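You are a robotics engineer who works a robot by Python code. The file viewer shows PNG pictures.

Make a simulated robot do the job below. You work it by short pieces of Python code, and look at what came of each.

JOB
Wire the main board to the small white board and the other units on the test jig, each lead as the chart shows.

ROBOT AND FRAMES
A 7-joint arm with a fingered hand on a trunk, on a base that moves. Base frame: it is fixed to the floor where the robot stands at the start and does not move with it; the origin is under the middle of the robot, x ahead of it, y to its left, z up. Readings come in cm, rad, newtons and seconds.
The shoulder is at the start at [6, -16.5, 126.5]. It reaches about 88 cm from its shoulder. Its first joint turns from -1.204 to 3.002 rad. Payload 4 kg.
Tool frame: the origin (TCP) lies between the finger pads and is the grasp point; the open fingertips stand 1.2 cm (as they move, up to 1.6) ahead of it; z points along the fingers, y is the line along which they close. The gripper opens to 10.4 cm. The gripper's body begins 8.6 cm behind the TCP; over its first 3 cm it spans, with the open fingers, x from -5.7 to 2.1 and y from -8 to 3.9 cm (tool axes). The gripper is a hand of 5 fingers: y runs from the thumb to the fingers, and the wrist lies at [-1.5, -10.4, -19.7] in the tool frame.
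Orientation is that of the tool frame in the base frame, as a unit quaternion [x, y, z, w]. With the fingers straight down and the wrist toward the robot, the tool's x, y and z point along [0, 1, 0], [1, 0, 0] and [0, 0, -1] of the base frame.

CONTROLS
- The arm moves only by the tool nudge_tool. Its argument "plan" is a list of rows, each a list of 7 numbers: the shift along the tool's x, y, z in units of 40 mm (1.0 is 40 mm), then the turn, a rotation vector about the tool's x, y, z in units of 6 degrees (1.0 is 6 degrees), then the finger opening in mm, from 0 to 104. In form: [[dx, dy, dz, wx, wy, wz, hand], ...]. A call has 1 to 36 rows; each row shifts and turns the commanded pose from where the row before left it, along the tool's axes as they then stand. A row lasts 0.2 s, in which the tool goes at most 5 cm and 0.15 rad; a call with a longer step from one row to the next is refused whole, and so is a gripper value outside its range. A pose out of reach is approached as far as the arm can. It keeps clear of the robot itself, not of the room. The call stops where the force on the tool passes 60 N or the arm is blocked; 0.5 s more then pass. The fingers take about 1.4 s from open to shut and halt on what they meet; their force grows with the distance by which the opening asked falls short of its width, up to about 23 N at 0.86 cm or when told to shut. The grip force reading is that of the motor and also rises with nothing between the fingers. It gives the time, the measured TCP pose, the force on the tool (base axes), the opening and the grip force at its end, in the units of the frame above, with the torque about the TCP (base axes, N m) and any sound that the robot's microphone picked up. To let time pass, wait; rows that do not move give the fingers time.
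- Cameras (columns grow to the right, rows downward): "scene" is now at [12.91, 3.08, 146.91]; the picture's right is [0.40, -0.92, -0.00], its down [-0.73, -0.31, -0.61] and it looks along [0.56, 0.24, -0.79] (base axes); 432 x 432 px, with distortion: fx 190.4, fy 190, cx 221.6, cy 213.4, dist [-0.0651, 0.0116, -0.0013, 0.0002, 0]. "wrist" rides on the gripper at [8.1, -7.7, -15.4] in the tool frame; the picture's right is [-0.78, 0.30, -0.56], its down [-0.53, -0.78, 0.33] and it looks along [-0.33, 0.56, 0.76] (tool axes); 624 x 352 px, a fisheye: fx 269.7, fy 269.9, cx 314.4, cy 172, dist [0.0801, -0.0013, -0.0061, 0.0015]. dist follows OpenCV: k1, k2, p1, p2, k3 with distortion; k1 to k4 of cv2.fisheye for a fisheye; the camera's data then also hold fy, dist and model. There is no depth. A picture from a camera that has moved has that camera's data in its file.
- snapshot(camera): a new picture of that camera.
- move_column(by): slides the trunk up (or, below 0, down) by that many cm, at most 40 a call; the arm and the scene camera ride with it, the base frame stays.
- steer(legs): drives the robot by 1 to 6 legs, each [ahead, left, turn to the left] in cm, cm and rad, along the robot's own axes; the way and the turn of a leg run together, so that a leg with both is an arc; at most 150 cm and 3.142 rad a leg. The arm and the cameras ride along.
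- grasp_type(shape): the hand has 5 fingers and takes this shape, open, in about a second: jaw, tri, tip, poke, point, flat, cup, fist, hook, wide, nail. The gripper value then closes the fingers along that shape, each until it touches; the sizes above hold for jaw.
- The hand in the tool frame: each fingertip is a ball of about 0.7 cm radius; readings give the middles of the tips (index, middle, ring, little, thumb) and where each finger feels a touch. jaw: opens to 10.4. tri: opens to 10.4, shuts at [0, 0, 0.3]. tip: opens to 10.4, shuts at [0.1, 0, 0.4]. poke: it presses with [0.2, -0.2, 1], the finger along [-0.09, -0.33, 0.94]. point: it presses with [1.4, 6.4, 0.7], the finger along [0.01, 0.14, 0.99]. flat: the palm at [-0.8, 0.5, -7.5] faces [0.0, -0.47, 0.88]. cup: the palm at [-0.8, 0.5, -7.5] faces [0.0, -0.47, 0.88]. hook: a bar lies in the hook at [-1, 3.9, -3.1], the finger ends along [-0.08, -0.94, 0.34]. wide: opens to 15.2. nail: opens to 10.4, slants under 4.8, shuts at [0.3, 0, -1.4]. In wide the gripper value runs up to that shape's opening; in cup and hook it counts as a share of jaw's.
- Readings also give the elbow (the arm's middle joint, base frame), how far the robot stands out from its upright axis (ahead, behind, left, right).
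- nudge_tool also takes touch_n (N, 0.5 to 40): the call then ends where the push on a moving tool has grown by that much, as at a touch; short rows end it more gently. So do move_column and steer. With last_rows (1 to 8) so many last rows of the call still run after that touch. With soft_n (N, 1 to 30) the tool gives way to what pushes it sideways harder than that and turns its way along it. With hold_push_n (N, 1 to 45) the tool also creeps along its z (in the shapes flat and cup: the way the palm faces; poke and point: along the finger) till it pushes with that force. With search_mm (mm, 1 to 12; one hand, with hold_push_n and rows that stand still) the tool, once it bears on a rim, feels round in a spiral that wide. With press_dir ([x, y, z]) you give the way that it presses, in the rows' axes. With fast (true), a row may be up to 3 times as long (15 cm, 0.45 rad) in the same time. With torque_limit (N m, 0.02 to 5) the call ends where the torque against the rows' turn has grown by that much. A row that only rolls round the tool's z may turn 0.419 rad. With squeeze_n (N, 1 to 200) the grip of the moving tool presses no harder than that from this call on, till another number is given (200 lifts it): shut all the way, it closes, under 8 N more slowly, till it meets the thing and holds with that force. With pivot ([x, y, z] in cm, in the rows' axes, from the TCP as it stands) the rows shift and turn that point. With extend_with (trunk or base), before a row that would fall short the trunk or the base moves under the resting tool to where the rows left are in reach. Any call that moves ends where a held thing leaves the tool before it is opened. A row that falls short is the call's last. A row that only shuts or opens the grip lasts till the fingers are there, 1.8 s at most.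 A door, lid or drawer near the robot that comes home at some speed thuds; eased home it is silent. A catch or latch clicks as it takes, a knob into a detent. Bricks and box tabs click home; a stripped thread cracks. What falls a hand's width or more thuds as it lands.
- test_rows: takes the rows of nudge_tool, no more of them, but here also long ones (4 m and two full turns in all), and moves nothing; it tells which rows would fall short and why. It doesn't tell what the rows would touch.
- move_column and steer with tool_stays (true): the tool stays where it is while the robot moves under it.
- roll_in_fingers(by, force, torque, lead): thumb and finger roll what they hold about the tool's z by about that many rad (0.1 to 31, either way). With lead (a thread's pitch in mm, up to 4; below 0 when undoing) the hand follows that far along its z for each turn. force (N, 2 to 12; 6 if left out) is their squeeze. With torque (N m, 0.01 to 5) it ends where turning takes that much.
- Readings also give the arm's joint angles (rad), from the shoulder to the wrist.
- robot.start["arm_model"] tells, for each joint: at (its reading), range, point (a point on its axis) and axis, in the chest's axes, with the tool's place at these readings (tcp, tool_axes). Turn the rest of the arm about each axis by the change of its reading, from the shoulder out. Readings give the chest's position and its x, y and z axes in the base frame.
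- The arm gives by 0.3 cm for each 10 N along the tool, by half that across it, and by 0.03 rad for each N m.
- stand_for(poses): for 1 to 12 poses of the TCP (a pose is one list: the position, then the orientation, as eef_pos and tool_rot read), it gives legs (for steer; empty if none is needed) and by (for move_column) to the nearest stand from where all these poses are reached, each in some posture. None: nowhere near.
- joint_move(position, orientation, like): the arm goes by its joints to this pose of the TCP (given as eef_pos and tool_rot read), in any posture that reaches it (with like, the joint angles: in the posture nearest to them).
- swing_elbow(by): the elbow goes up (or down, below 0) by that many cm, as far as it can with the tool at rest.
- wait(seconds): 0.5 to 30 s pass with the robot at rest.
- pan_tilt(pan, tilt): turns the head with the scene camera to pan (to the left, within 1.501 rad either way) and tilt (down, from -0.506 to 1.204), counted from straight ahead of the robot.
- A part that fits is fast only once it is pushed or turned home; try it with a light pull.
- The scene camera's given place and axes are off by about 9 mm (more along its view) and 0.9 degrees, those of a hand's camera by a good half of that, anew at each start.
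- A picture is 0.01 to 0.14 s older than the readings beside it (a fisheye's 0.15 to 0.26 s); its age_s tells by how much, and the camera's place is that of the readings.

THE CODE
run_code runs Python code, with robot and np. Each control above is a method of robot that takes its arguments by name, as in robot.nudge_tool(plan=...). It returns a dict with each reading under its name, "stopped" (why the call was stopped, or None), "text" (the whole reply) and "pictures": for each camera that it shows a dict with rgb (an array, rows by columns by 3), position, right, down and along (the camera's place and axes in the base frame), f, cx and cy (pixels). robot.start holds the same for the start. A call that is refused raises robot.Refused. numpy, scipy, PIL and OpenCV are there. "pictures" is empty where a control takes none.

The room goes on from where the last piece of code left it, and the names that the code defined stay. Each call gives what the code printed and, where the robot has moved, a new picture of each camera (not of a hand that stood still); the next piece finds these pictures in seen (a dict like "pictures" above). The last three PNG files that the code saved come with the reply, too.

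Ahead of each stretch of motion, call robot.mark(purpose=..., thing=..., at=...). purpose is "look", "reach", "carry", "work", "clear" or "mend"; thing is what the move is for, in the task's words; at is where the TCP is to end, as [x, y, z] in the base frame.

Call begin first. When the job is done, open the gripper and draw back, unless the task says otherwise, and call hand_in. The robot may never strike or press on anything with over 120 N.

Request:
begin()

```text
The code runs in /workdir/runs/start0.
t: 0.0
eef_pos: [48.46, -5.01, 103.29]
tool_rot: [0.707, 0.707, 0.001, 0.0]
wrist_force: [0.4, 0.3, -0.3]
wrist_torque: [0.0, 0.02, -0.01]
finger_gap: 10.36
grip_force: 0.1
shape: jaw
fingertips: [[0.51, 5.86, 0.26], [-1.16, 5.94, 0.44], [-2.78, 5.91, 0.02], [-4.4, 5.66, -1.91], [-0.04, -5.89, 0.19]]
joint angles: [0.492, 0.105, -0.426, 2.197, 0.033, -2.012, 0.45]
elbow: [23.67, -19.34, 97.7]
trunk travel left (down, up): [-76.0, 15.0]
robot x, y, heading: [-0.19, -0.22, 0.005]
stands out: [56.2, 24.0, 24.0, 26.1]
chest position: [0.2, -0.17, 126.6]
chest axes: [[1.0, 0.0, -0.0021], [0.0, 1.0, 0.0014], [0.0021, -0.0014, 1.0]]
head pan, tilt: [0.408, 0.909]
at 0 s; pictures: scene, wrist
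```

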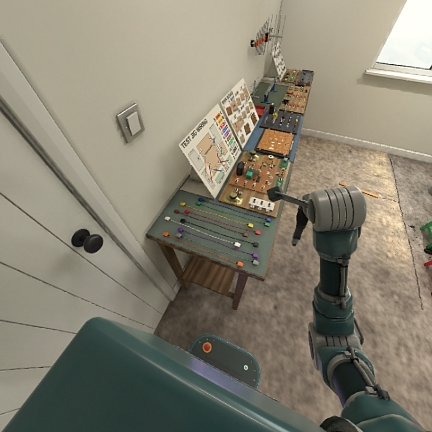

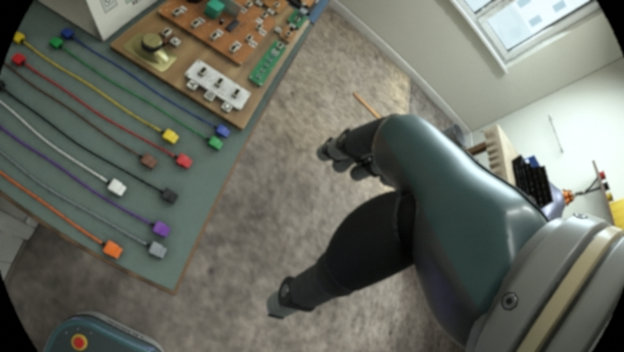

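```python
from PIL import Image
import json, os
print(os.getcwd(), os.listdir('.'))
st=robot.start
print(st.keys())
for k,p in st['pictures'].items():
    print(k,{a:(b if a!='rgb' else b.shape) for a,b in p.items()})
print(st['arm_model'])
im=Image.fromarray(st['pictures']['scene']['rgb'])
im.crop((130,50,330,300)).resize((1000,1250),Image.LANCZOS).save('a.png')
im=Image.fromarray(st['pictures']['wrist']['rgb'])
im.crop((0,0,340,310)).resize((1360,1240),Image.LANCZOS).save('b.png')
```

```text
/workdir/runs/start0 ['now.json', '.link', '.new', '.mark', '.shown', 'printed.txt', 'pics']
dict_keys(['stopped', 'text', 't', 'eef_pos', 'tool_rot', 'wrist_force', 'wrist_torque', 'finger_gap', 'grip_force', 'shape', 'fingertips', 'joint angles', 'elbow', 'trunk travel left (down, up)', 'robot x, y, heading', 'stands out', 'chest position', 'chest axes', 'head pan, tilt', 'pictures', 'arm_model'])
scene {'position': array([ 12.91,   3.08, 146.91]), 'right': array([ 0.3964, -0.9181, -0.0021]), 'down': array([-0.7259, -0.312 , -0.6129]), 'along': array([ 0.562 ,  0.2445, -0.7902]), 'f': 190.4, 'cx': 221.6, 'cy': 213.4, 'fy': 190.0, 'dist': array([-0.0651,  0.0116, -0.0013,  0.0002,  0.    ]), 'model': 'radial', 'age_s': 0.035, 'rgb': (432, 432, 3)}
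wrist {'position': array([ 41.08,   2.91, 118.72]), 'right': array([ 0.2968, -0.7756,  0.5571]), 'down': array([-0.7766, -0.5356, -0.3318]), 'along': array([ 0.5558, -0.3341, -0.7613]), 'f': 269.7, 'cx': 314.4, 'cy': 172.0, 'fy': 269.9, 'dist': array([ 0.0801, -0.0013, -0.0061,  0.0015]), 'model': 'fisheye', 'age_s': 0.185, 'rgb': (352, 624, 3)}
{'at': [0.49236, 0.10524, -0.42551, 2.19737, 0.03403, -2.01289, 0.45117], 'range': [[-1.15192, 2.96706], [-0.40143, 2.56563], [-2.56563, 2.56563], [0.03491, 2.51327], [-2.86234, 2.86234], [-2.00713, 2.00713], [-3.00197, 3.00197]], 'point': [[5.74, -9.32, 0.02], [5.74, -16.32, 0.03], [10.55, -17.41, -8.9], [23.43, -19.11, -28.94], [29.14, -14.76, -21.38], [37.62, -6.15, -3.28], [40.94, -6.16, -7.66]], 'axis': [[0.0, -1.0, 0.0014], [-0.8802, -0.0007, -0.4746], [0.4719, -0.1062, -0.8752], [0.318, -0.9054, 0.2814], [0.3894, 0.3953, 0.8319], [0.3472, -0.8996, 0.265], [0.6045, -0.0014, -0.7966]], 'slides': [False, False, False, False, False, False, False], 'tcp': [48.13, -4.69, -22.97], 'tool_axes': [[0.0001, 1.0, -0.0016], [1.0, -0.0001, 0.0033], [0.0033, -0.0016, -1.0]]}
at 0 s; pictures: a.png, b.png
```

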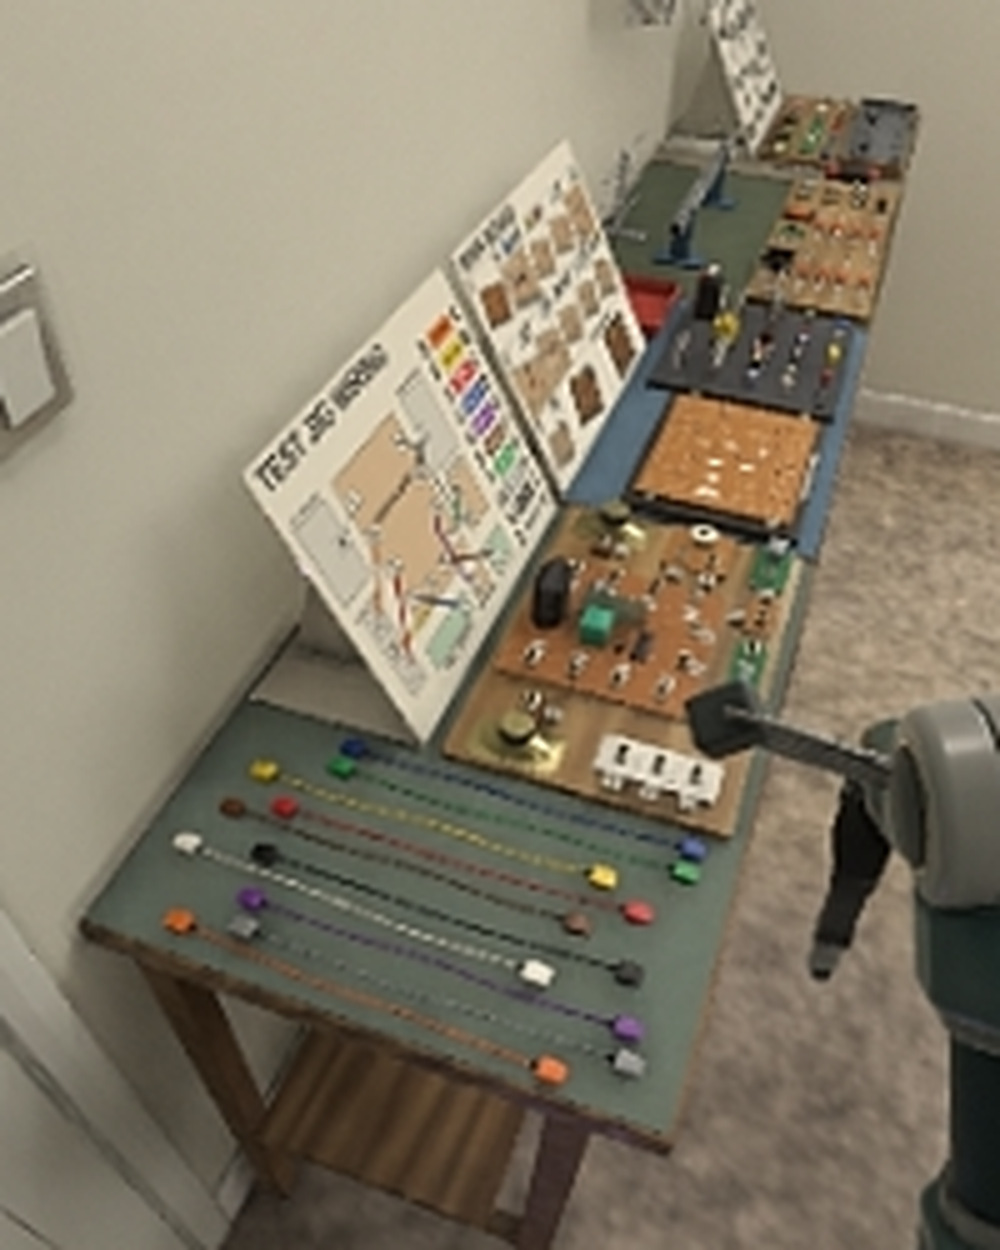

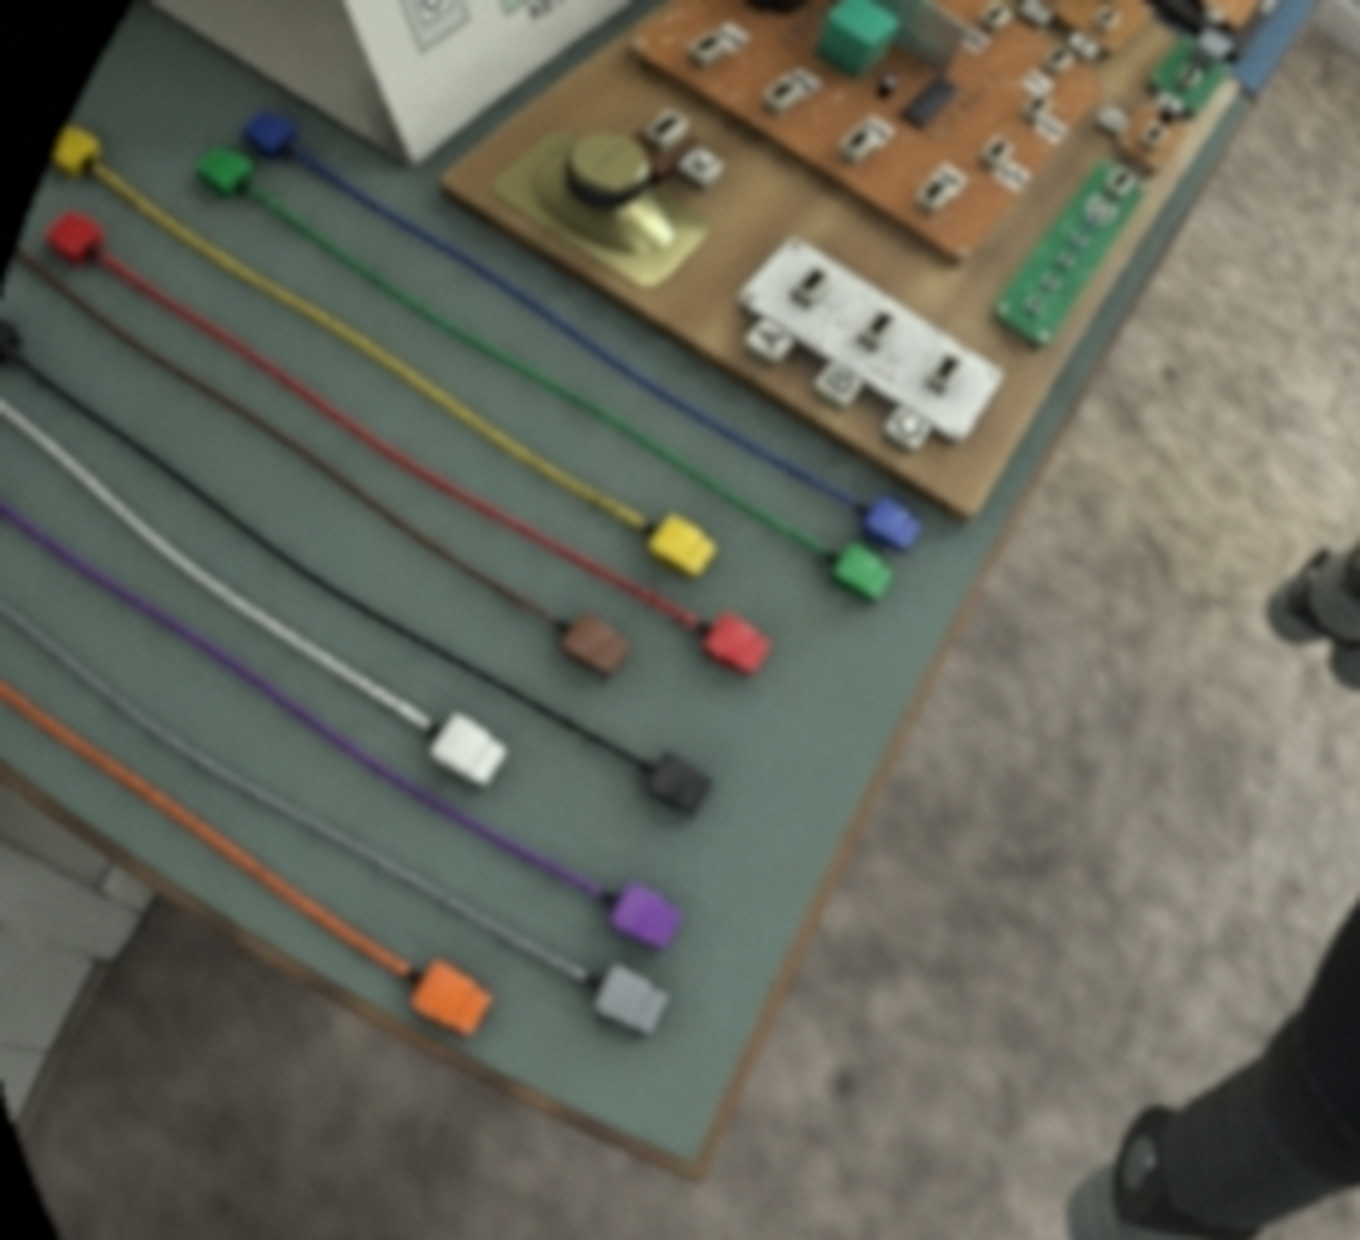

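```python
lib = r'''
import numpy as np, cv2
from PIL import Image, ImageDraw
from scipy.spatial.transform import Rotation as Rot
np.set_printoptions(precision=2,suppress=True,linewidth=160)
def Kmat(p): return np.array([[p['f'],0,p['cx']],[0,p.get('fy',p['f']),p['cy']],[0,0,1.]])
def Rcam(p):
    M=np.array([p['right'],p['down'],p['along']],float).T
    u,s,v=np.linalg.svd(M); return u@v
def rays(p,uv):
    uv=np.array(uv,float).reshape(-1,1,2)
    if p['model']=='fisheye':
        x=(uv[:,0,0]-p['cx'])/p['f']; y=(uv[:,0,1]-p['cy'])/p['fy']
        td=np.hypot(x,y); t=td.copy(); k=p['dist']
        for i in range(20):
            t=t-(t*(1+k[0]*t**2+k[1]*t**4+k[2]*t**6+k[3]*t**8)-td)/(1+3*k[0]*t**2+5*k[1]*t**4+7*k[2]*t**6+9*k[3]*t**8)
        s=np.sin(t)/np.maximum(td,1e-9)
        d=np.stack([x*s,y*s,np.cos(t)],1)
    else:
        n=cv2.undistortPointsIter(uv,Kmat(p),np.array(p['dist'],float),None,None,(3,100,1e-9))[:,0]
        d=np.c_[n,np.ones(len(n))]; d/=np.linalg.norm(d,axis=1)[:,None]
    return d@Rcam(p).T
def proj(p,P):
    P=np.array(P,float).reshape(-1,3)
    c=(P-np.array(p['position']))@Rcam(p)
    if p['model']=='fisheye':
        r=np.hypot(c[:,0],c[:,1]); t=np.arctan2(r,c[:,2]); k=p['dist']
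        td=t*(1+k[0]*t**2+k[1]*t**4+k[2]*t**6+k[3]*t**8)
        s=td/np.maximum(r,1e-9)
        return np.stack([p['cx']+p['f']*c[:,0]*s,p['cy']+p['fy']*c[:,1]*s],1)
    x=c[:,0]/c[:,2]; y=c[:,1]/c[:,2]; k=p['dist']; r2=x*x+y*y
    f=1+k[0]*r2+k[1]*r2**2+k[4]*r2**3
    xd=x*f+2*k[2]*x*y+k[3]*(r2+2*x*x); yd=y*f+k[2]*(r2+2*y*y)+2*k[3]*x*y
    return np.stack([p['cx']+p['f']*xd,p['cy']+p['fy']*yd],1)
def onz(p,uv,z):
    d=rays(p,uv); o=np.array(p['position'])
    return o+d*((z-o[2])/d[:,2])[:,None]
def tri(obs):
    A=np.zeros((3,3)); b=np.zeros(3)
    for p,uv in obs:
        d=rays(p,uv)[0]; M=np.eye(3)-np.outer(d,d); A+=M; b+=M@np.array(p['position'])
    X=np.linalg.solve(A,b)
    return X,[np.round(proj(p,X)[0]-np.array(uv),1) for p,uv in obs]
def crop(p,box,s,name=None,gamma=1):
    a=p['rgb'] if isinstance(p,dict) else p
    im=Image.fromarray(a).crop(box); im=im.resize((int(im.width*s),int(im.height*s)),Image.BICUBIC)
    if gamma!=1: im=Image.fromarray((255*(np.array(im)/255.)**gamma).astype(np.uint8))
    if name: im.save(name)
    return im
def uncrop(box,s,uv):
    return (np.array(uv,float)+0.5)/s-0.5+np.array(box[:2])
def warp(p,o,ex,ey,w,h,s,img=None):
    """plane view: origin o (top-left), ex right, ey down, w,h in cm, s px/cm"""
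    U,V=np.meshgrid((np.arange(int(w*s))+.5)/s,(np.arange(int(h*s))+.5)/s)
    P=np.array(o,float)+U[...,None]*np.array(ex,float)+V[...,None]*np.array(ey,float)
    uv=proj(p,P.reshape(-1,3)).reshape(U.shape+(2,)).astype(np.float32)
    return cv2.remap(p['rgb'] if img is None else img,uv[...,0],uv[...,1],cv2.INTER_CUBIC)
'''
open('lib.py','w').write(lib); exec(lib)
S0=st['pictures']['scene']; W0=st['pictures']['wrist']
pairs={'orange':((550,1070),(452,997)),'grey':((627,1062),(631,999)),'purple':((626,1026),(645,915)),'white':((537,970),(468,750)),'red':((637,912),(737,642)),'yellow':((602,875),(682,544)),'green':((685,872),(862,571)),'blue':((692,848),(892,523)),'blue2':((353,747),(270,133)),'green2':((341,767),(226,170)),'yel2':((264,769),(76,150)),'red2':((284,806),(75,237)),'corner':((668,1138),(700,1165)),'jigc':((728,833),(968,515)),'jigc2':((444,748),(444,183)),'chartc':((420,744),(414,163))}
for k,(a,b) in pairs.items():
    print(k,*tri([(S0,uncrop((130,50),5,a)),(W0,uncrop((0,0),4,b))]))
```

```text
orange [41.77  8.21 79.2 ] [array([0.3, 0.2]), array([-0.9, -0.7])]
grey [44.67  3.07 79.21] [array([0.4, 0.1]), array([-1. , -0.5])]
purple [47.36  4.04 79.44] [array([0.3, 0.1]), array([-0.9, -0.6])]
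white [48.85 12.01 80.12] [array([0.2, 0.2]), array([-0.6, -0.7])]
red [58.01  6.44 78.93] [array([0.1, 0.1]), array([-0.2, -0.2])]
yellow [59.67 10.22 80.03] [array([0.1, 0.1]), array([-0.2, -0.3])]
green [63.66  3.88 78.88] [array([-0.1, -0. ]), array([0.2, 0.2])]
blue [66.32  3.98 79.02] [array([-0.1, -0. ]), array([0.2, 0.1])]
blue2 [64.3  36.44 79.9 ] [array([0. , 0.4]), array([ 0.2, -1.1])]
green2 [61.76 36.4  79.73] [array([0. , 0.4]), array([ 0.2, -1. ])]
yel2 [58.5  42.76 79.78] [array([0.1, 0.7]), array([ 0.3, -2. ])]
red2 [55.58 38.95 79.63] [array([0.1, 0.5]), array([ 0.1, -1.6])]
corner [40.81 -1.6  77.85] [array([0.6, 0.1]), array([-1.6, -0.6])]
jigc [67.15  1.52 81.49] [array([-0.2, -0. ]), array([0.4, 0.2])]
jigc2 [66.57 28.   81.02] [array([0. , 0.6]), array([ 0.3, -1.6])]
chartc [67.87 31.14 78.95] [array([0. , 0.5]), array([ 0.3, -1.3])]
at 0 s; pictures: none, as the robot has not moved
```

```python
def topview(p,z,x0,x1,y0,y1,s,grid=10):
    a=warp(p,[x0,y1,z],[1,0,0],[0,-1,0],x1-x0,y1-y0,s)
    im=Image.fromarray(a); d=ImageDraw.Draw(im)
    if grid:
        for x in np.arange(np.ceil(x0/grid)*grid,x1,grid):
            d.line([((x-x0)*s,0),((x-x0)*s,10)],fill=(255,255,0)); d.text(((x-x0)*s+2,10),'%g'%x,fill=(255,255,0))
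        for y in np.arange(np.ceil(y0/grid)*grid,y1,grid):
            d.line([(0,(y1-y)*s),(10,(y1-y)*s)],fill=(255,255,0)); d.text((12,(y1-y)*s-5),'%g'%y,fill=(255,255,0))
    return im
topview(S0,80,30,170,-20,65,9).save('a.png')
topview(W0,80,30,130,-20,65,12).save('b.png')
crop(S0,(170,70,270,210),9,'c.png')
```

```text
at 0 s; pictures: a.png, b.png, c.png
```

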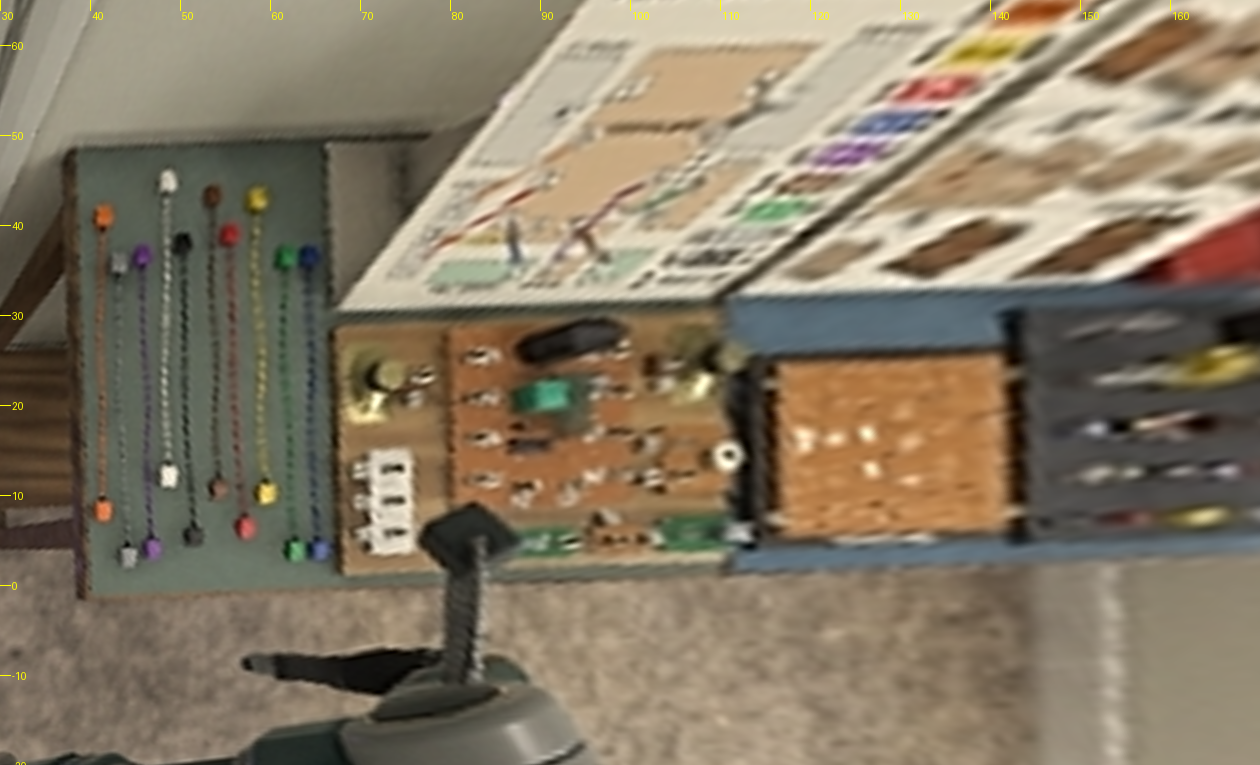

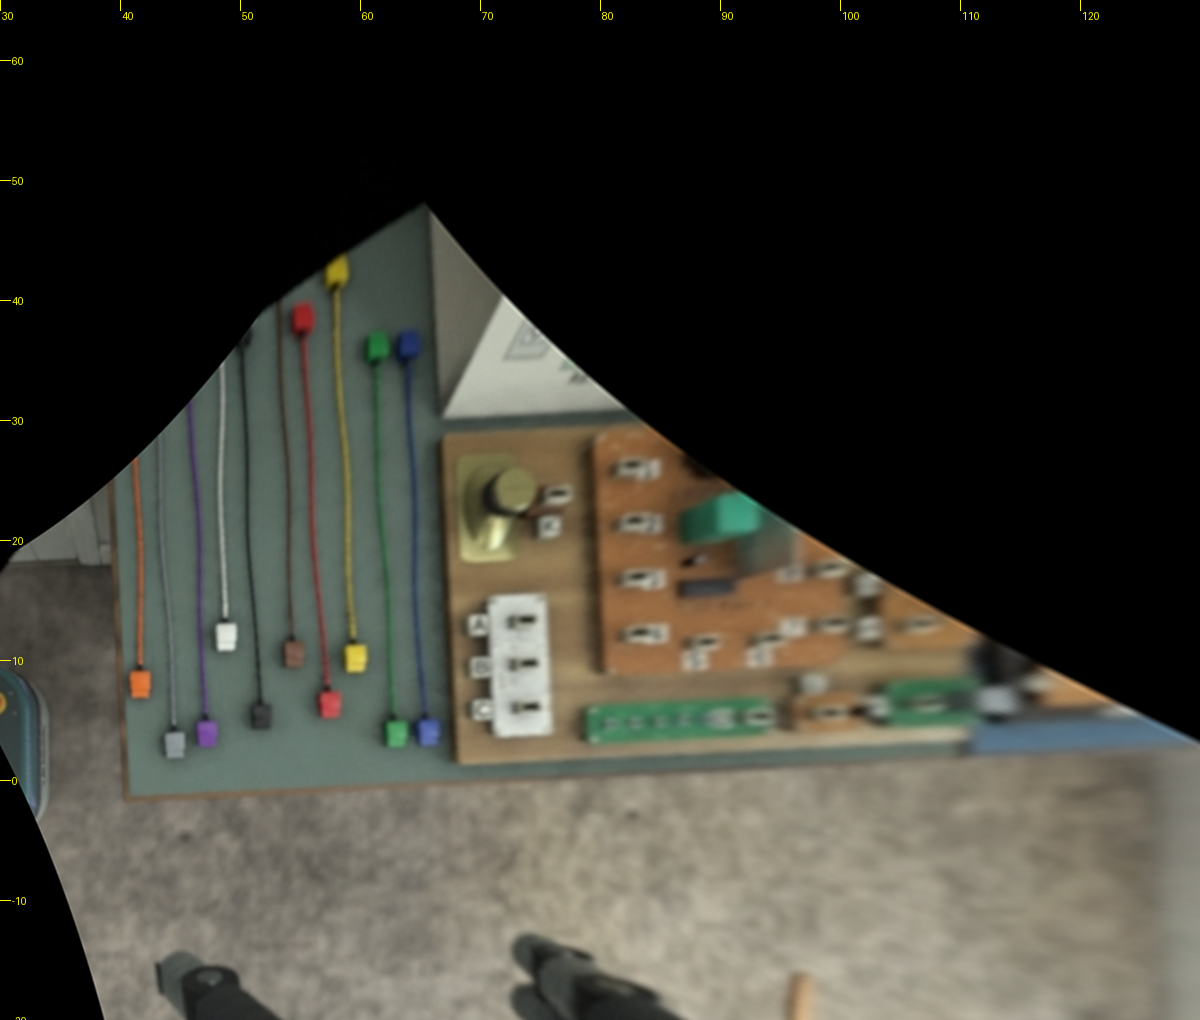

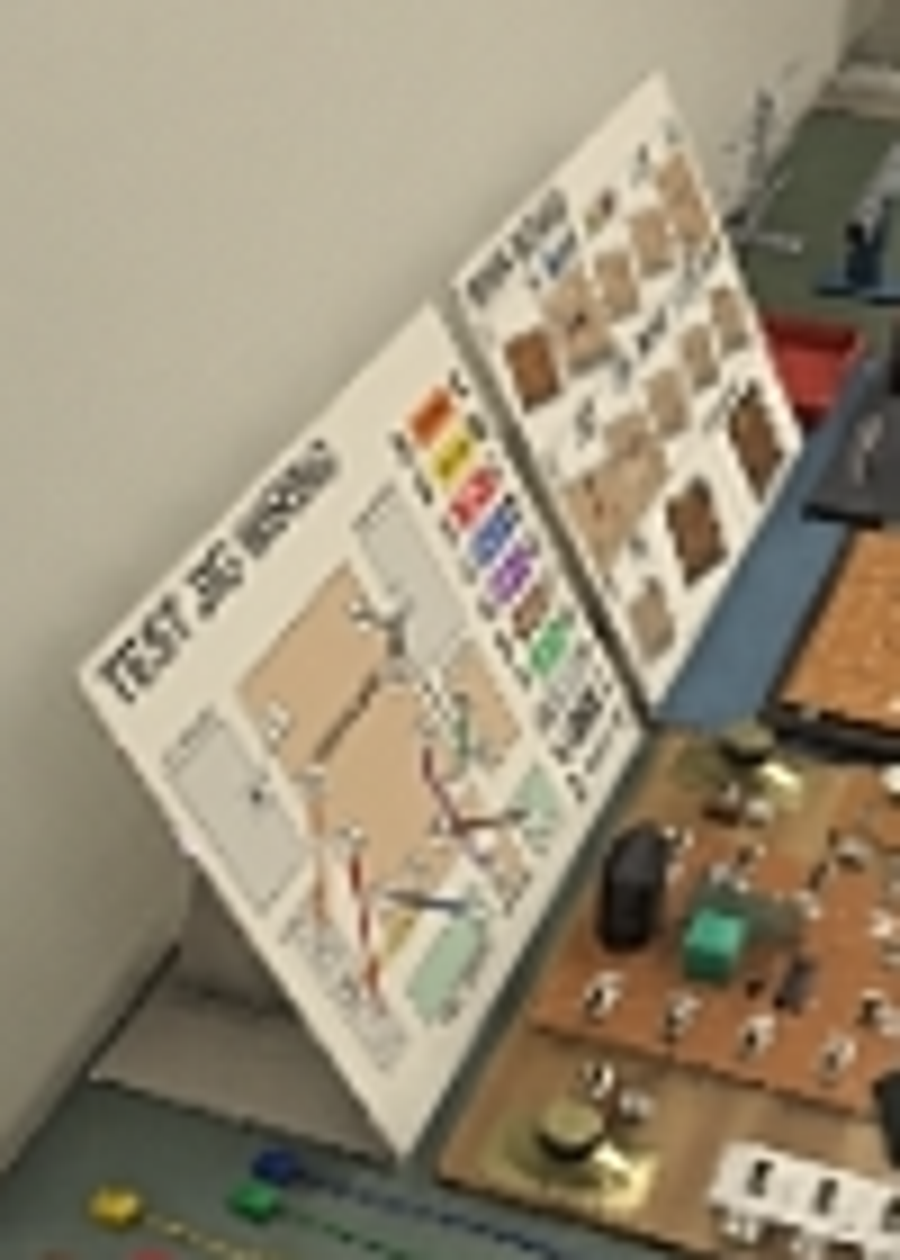

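```python
print(tri([(S0,(207,347)),(W0,(79,342))]))
print(onz(S0,[(225,336),(195,340),(255,360),(259,385)],25))
print(onz(S0,[(428,240),(342,183),(377,195),(236,308),(182,287),(300,135),(432,160)],0))
robot.mark(purpose="look",thing="floor in front of the bench",at=[48.5,-5,103.3])
r=robot.pan_tilt(pan=-0.9,tilt=0.9)
print(r['text'])
```

```text
(array([13.07, 11.63, 25.29]), [array([0.5, 0.3]), array([-1. , -0.6])])
[[ 21.75   5.15  25.  ]
 [ 13.42  19.39  25.  ]
 [ 17.63 -13.5   25.  ]
 [  8.5  -18.56  25.  ]]
[[ 164.22 -141.19    0.  ]
 [ 212.32  -60.79    0.  ]
 [ 208.31  -98.55    0.  ]
 [  42.84    5.16    0.  ]
 [  40.44   48.05    0.  ]
 [ 297.81    0.31    0.  ]
 [ 314.86 -178.63    0.  ]]
t: 1.9
eef_pos: [48.46, -4.98, 103.29]
tool_rot: [0.707, 0.707, 0.001, -0.001]
wrist_force: [0.3, -0.9, -0.1]
wrist_torque: [-0.04, 0.0, 0.02]
finger_gap: 10.36
grip_force: 0.0
shape: jaw
fingertips: [[0.51, 5.86, 0.26], [-1.16, 5.94, 0.44], [-2.78, 5.91, 0.02], [-4.4, 5.66, -1.91], [-0.04, -5.89, 0.19]]
joint angles: [0.492, 0.105, -0.426, 2.196, 0.035, -2.014, 0.452]
elbow: [23.67, -19.34, 97.7]
trunk travel left (down, up): [-76.0, 15.0]
robot x, y, heading: [-0.19, -0.22, 0.005]
stands out: [56.2, 24.0, 24.0, 26.1]
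chest position: [0.2, -0.18, 126.6]
chest axes: [[1.0, 0.0, -0.0021], [0.0, 1.0, 0.0015], [0.0021, -0.0015, 1.0]]
head pan, tilt: [-0.902, 0.902]
at 2 s; pictures: scene, wrist
```

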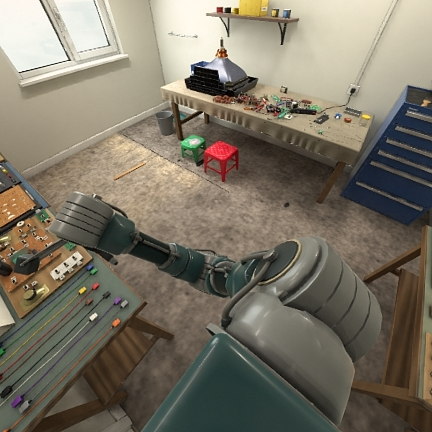

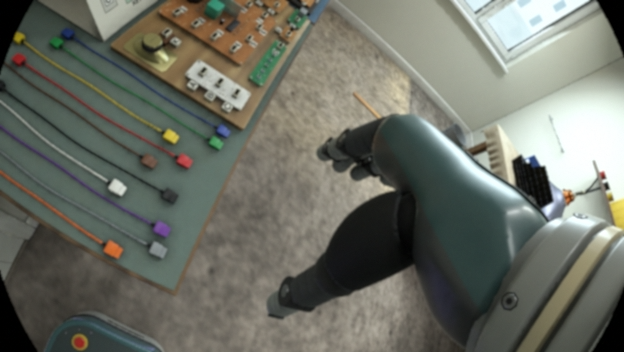

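```python
S1=seen['scene']
print(onz(S1,[(360,283),(352,388),(170,338),(320,200),(287,205),(225,183)],0))
print(onz(S1,[(420,232),(415,400),(420,430)],78))
im=topview(S1,0,-100,200,-200,60,3.5,20); im.save('a.png')
def q_down(yaw,tilt=0):
    # yaw: direction (rad) of the tool's y in the base frame
    y=np.array([np.cos(yaw),np.sin(yaw),0]); z=np.array([0,0,-1.]); x=np.cross(y,z)
    return Rot.from_matrix(np.array([x,y,z]).T)
H=np.pi/2+0.047
poses=[]
for P,yaw in [((42,8,80),H+np.pi/2),((42,41,80),H+np.pi/2),((107,7,83),H),((102,24,83),H),((73,7,83),H),((83,22,83),H)]:
    poses.append(list(P)+list(q_down(yaw).as_quat()))
print(robot.stand_for(poses=poses))
```

```text
[[ -46.89 -110.14    0.  ]
 [ -61.22  -41.41    0.  ]
 [  43.56    6.33    0.  ]
 [  11.49 -176.24    0.  ]
 [  36.23 -147.67    0.  ]
 [ 106.06 -134.05    0.  ]]
[[-33.4  -96.64  78.  ]
 [-38.02 -30.89  78.  ]
 [-39.51 -25.24  78.  ]]
{'stopped': None, 'text': 'legs: [[45.0, -22.5, 0.0], [0.0, 0.0, 1.571]]\nby: -40.0', 'legs': [[45.0, -22.5, 0.0], [0.0, 0.0, 1.571]], 'by': -40.0, 'pictures': {}}
at 2 s; pictures: scene, wrist, a.png
```

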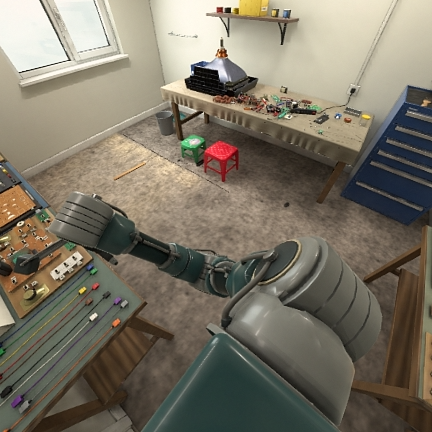

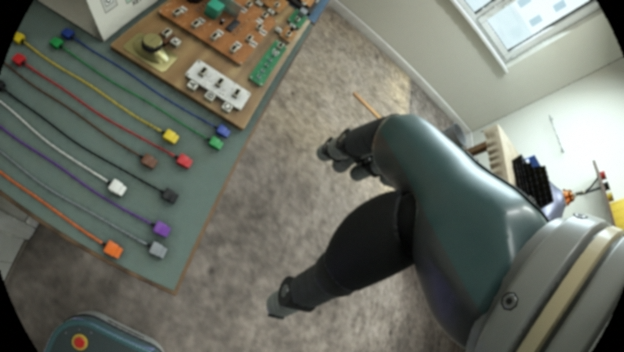

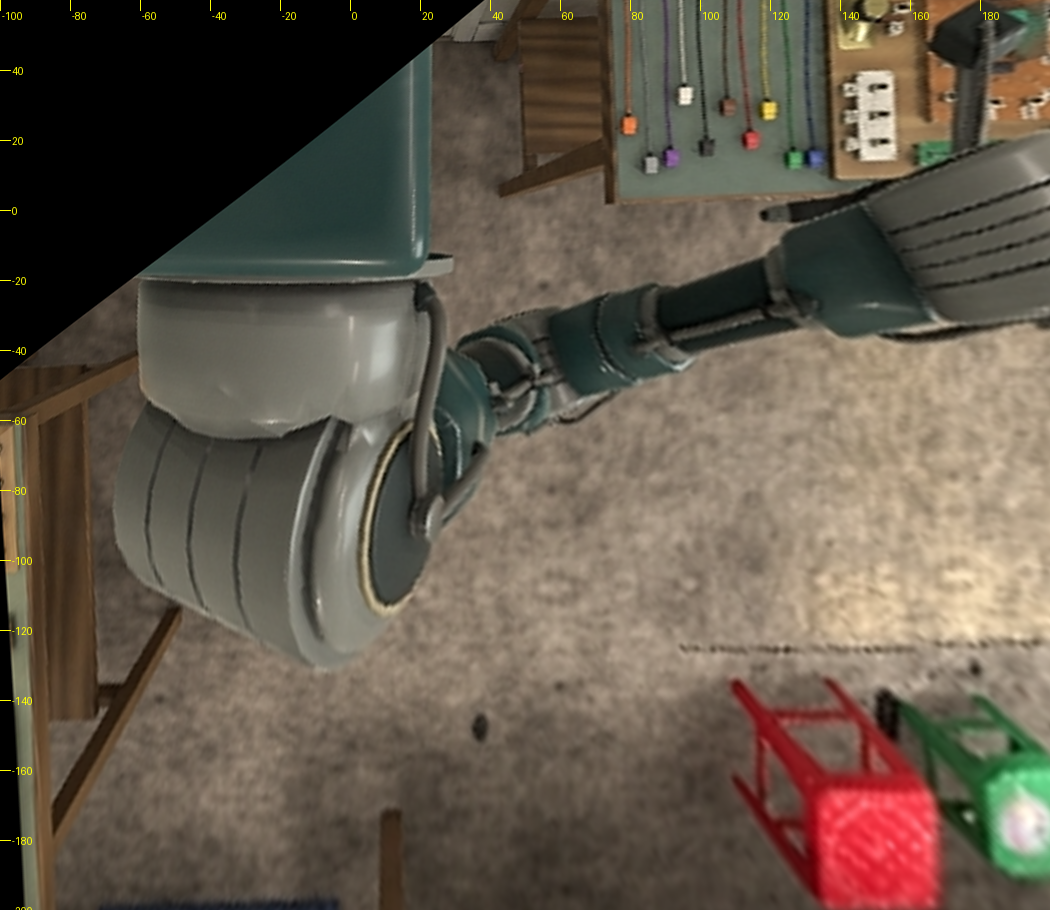

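```python
lib2=r'''
from scipy.optimize import least_squares
AM=robot.start['arm_model']
Q0=np.array(AM['at']); RNG=np.array(AM['range']); PT=np.array(AM['point']); AX=np.array(AM['axis']); AX/=np.linalg.norm(AX,axis=1)[:,None]
TCP0=np.array(AM['tcp']); u_,s_,v_=np.linalg.svd(np.array(AM['tool_axes']).T); TR0=u_@v_
def rod(a,t):
    K=np.array([[0,-a[2],a[1]],[a[2],0,-a[0]],[-a[1],a[0],0]]); return np.eye(3)+np.sin(t)*K+(1-np.cos(t))*K@K
def fk(q,full=False):
    R=np.eye(3); t=np.zeros(3); pts=[]; axs=[]
    for i in range(7):
        pts.append(R@PT[i]+t); axs.append(R@AX[i])
        Ri=rod(AX[i],q[i]-Q0[i]); ti=PT[i]-Ri@PT[i]
        t=R@ti+t; R=R@Ri
    if full: return R@TCP0+t,R@TR0,np.array(pts),np.array(axs)
    return R@TCP0+t,R@TR0
def ik(P,R,q0,margin=0.08,w=0.02):
    lo=RNG[:,0]+margin; hi=RNG[:,1]-margin
    q0=np.clip(q0,lo+1e-4,hi-1e-4)
    def f(q):
        p,r=fk(q); return np.r_[(p-P),30*Rot.from_matrix(r@R.T).as_rotvec(),w*(q-q0)]
    def J(q):
        p,r,pts,axs=fk(q,True)
        return np.vstack([np.cross(axs,p-pts).T,30*axs.T,w*np.eye(7)])
    s=least_squares(f,q0,J,bounds=(lo,hi),max_nfev=60)
    return s.x,np.linalg.norm(s.fun[:6])
def tochest(P,R,stand):
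    x,y,h,z=stand; Rc=rod(np.array([0,0,1.]),h)
    return Rc.T@(np.array(P,float)-np.array([x,y,z])),Rc.T@R
'''
open('lib2.py','w').write(lib2); exec(lib2)
import time
pts=[(42,8,80),(42,41,80),(64,36,80),(65,4,80),(73,7,83),(83,22,83),(102,24,83),(107,7,83)]
t0=time.time()
for stand in [(62,-36,H,126.6),(62,-36,H,111),(62,-30,H,116),(70,-33,H,116),(55,-33,H,116)]:
    print(stand)
    for P in pts:
        s=''
        for yaw in range(-120,181,30):
            p,R=tochest(P,q_down(H+np.radians(yaw)).as_matrix(),stand)
            e=min(ik(p,R,q)[1] for q in (Q0,np.array([0.5,1.2,-0.8,1.5,0,-1,0.])))
            s+='  o ' if e<0.1 else '  . '
        print('  ',P,s)
    if time.time()-t0>40: break
print(list(range(-120,181,30)))
```

```text
(62, -36, 1.6177963267948965, 126.6)
   (42, 8, 80)   .   .   o   o   o   o   o   o   o   o   . 
   (42, 41, 80)   .   .   .   .   .   .   .   .   .   .   . 
   (64, 36, 80)   .   .   .   o   o   o   .   .   .   .   . 
   (65, 4, 80)   .   .   o   o   o   o   o   o   o   o   o 
   (73, 7, 83)   .   o   o   o   o   o   o   o   o   o   o 
   (83, 22, 83)   o   o   o   o   o   o   o   o   o   .   . 
   (102, 24, 83)   o   o   o   o   o   o   o   .   .   .   . 
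   (107, 7, 83)   o   o   o   o   o   o   o   o   o   o   . 
(62, -36, 1.6177963267948965, 111)
   (42, 8, 80)   .   .   o   o   o   o   o   o   o   o   o 
   (42, 41, 80)   .   .   .   .   .   .   .   .   .   .   . 
   (64, 36, 80)   .   .   o   o   o   o   o   .   .   .   . 
   (65, 4, 80)   .   .   .   o   o   o   o   o   o   o   o 
   (73, 7, 83)   .   .   o   o   o   o   o   o   o   o   o 
   (83, 22, 83)   .   o   o   o   o   o   o   o   o   o   o 
   (102, 24, 83)   o   o   o   o   o   o   o   o   .   .   . 
   (107, 7, 83)   o   o   o   o   o   o   o   o   o   o   . 
(62, -30, 1.6177963267948965, 116)
   (42, 8, 80)   .   .   o   o   o   o   o   o   o   o   o 
   (42, 41, 80)   .   .   .   .   .   o   .   .   .   .   . 
   (64, 36, 80)   .   o   o   o   o   o   o   o   .   .   . 
   (65, 4, 80)   .   .   o   o   .   .   o   o   o   o   o 
   (73, 7, 83)   .   .   o   .   .   .   o   o   o   o   o 
   (83, 22, 83)   .   o   o   o   o   o   o   o   o   o   o 
   (102, 24, 83)   o   o   o   o   o   o   o   o   o   o   . 
   (107, 7, 83)   o   o   o   o   o   o   o   o   o   o   . 
(70, -33, 1.6177963267948965, 116)
   (42, 8, 80)   .   .   .   .   o   o   o   o   o   o   . 
   (42, 41, 80)   .   .   .   .   .   .   .   .   .   .   . 
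   (64, 36, 80)   .   .   o   o   o   o   o   .   .   .   . 
   (65, 4, 80)   .   .   .   o   o   o   o   o   o   o   o 
   (73, 7, 83)   .   .   .   o   o   o   o   o   o   o   o 
   (83, 22, 83)   .   .   o   o   o   o   o   o   o   o   o 
   (102, 24, 83)   o   o   o   o   o   o   o   o   o   o   . 
   (107, 7, 83)   o   o   o   o   o   o   o   o   o   o   o 
(55, -33, 1.6177963267948965, 116)
   (42, 8, 80)   .   .   .   o   o   o   o   o   o   o   o 
   (42, 41, 80)   .   .   .   .   o   o   .   .   .   .   . 
   (64, 36, 80)   .   o   o   o   o   o   o   .   .   .   . 
   (65, 4, 80)   .   .   o   o   .   o   o   o   o   o   o 
   (73, 7, 83)   .   .   o   o   o   o   o   o   o   o   o 
   (83, 22, 83)   o   o   o   o   o   o   o   o   o   o   o 
   (102, 24, 83)   o   o   o   o   o   o   o   .   .   .   . 
   (107, 7, 83)   o   o   o   o   o   o   o   o   o   o   . 
[-120, -90, -60, -30, 0, 30, 60, 90, 120, 150, 180]
at 2 s; pictures: none, as the robot has not moved
```

```python
th=H-0.005
ch=np.array([62-15,-35+42.]); ang=np.arctan2(ch[1],ch[0])-th/2; L=np.linalg.norm(ch)*(th/2)/np.sin(th/2)
legs=[[15,-42,0],[L*np.cos(ang),L*np.sin(ang),th]]
print(legs)
robot.mark(purpose="reach",thing="test jig and leads",at=[64.7,13.6,103.3])
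r=robot.steer(legs=legs)
print(r['text'])
r=robot.pan_tilt(pan=-0.2,tilt=0.85)
print(r['text'])
```

```text
[[15, -42, 0], [np.float64(41.98618720897914), np.float64(-32.48816473379967), 1.6127963267948966]]
t: 8.8
eef_pos: [65.38, 13.32, 103.4]
tool_rot: [-0.006, 1.0, -0.001, -0.001]
wrist_force: [0.5, -0.3, -0.1]
wrist_torque: [0.02, 0.03, -0.02]
finger_gap: 10.36
grip_force: 0.1
shape: jaw
fingertips: [[0.51, 5.86, 0.26], [-1.16, 5.94, 0.44], [-2.78, 5.91, 0.02], [-4.4, 5.66, -1.91], [-0.04, -5.89, 0.19]]
joint angles: [0.492, 0.103, -0.426, 2.197, 0.033, -2.014, 0.452]
elbow: [80.21, -11.36, 97.3]
trunk travel left (down, up): [-76.0, 15.0]
robot x, y, heading: [60.94, -35.53, 1.584]
stands out: [56.1, 24.0, 24.0, 26.1]
chest position: [61.32, -35.04, 126.45]
chest axes: [[-0.0117, 0.9999, -0.0017], [-0.9999, -0.0117, 0.0014], [0.0014, 0.0017, 1.0]]
head pan, tilt: [-0.902, 0.902]
cut short: leg 2
t: 10.3
eef_pos: [65.48, 13.36, 103.26]
tool_rot: [-0.006, 1.0, -0.001, -0.001]
wrist_force: [1.0, 0.5, -0.1]
wrist_torque: [0.02, 0.01, -0.01]
finger_gap: 10.36
grip_force: 0.1
shape: jaw
fingertips: [[0.51, 5.86, 0.26], [-1.16, 5.94, 0.44], [-2.78, 5.91, 0.02], [-4.4, 5.66, -1.91], [-0.04, -5.89, 0.19]]
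joint angles: [0.492, 0.105, -0.426, 2.196, 0.035, -2.014, 0.452]
elbow: [80.21, -11.36, 97.3]
trunk travel left (down, up): [-76.0, 15.0]
robot x, y, heading: [60.95, -35.53, 1.584]
stands out: [56.2, 24.0, 24.0, 26.1]
chest position: [61.33, -35.0, 126.45]
chest axes: [[-0.0119, 0.9999, -0.0021], [-0.9999, -0.0119, 0.0014], [0.0014, 0.0021, 1.0]]
head pan, tilt: [-0.199, 0.852]
at 10 s; pictures: scene, wrist
```

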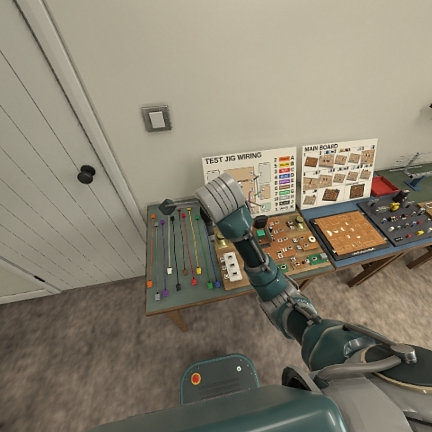

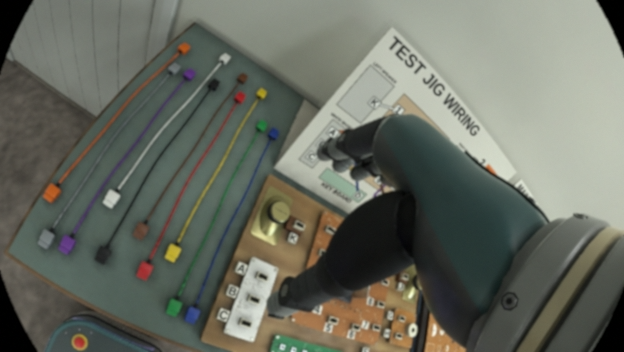

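```python
S2=seen['scene']; W2=seen['wrist']
crop(S2,(195,140,305,225),11,'a.png')
crop(W2,(200,20,500,352),4,'b.png')
crop(W2,(0,10,310,340),4,'c.png')
```

```text
at 10 s; pictures: a.png, b.png, c.png
```

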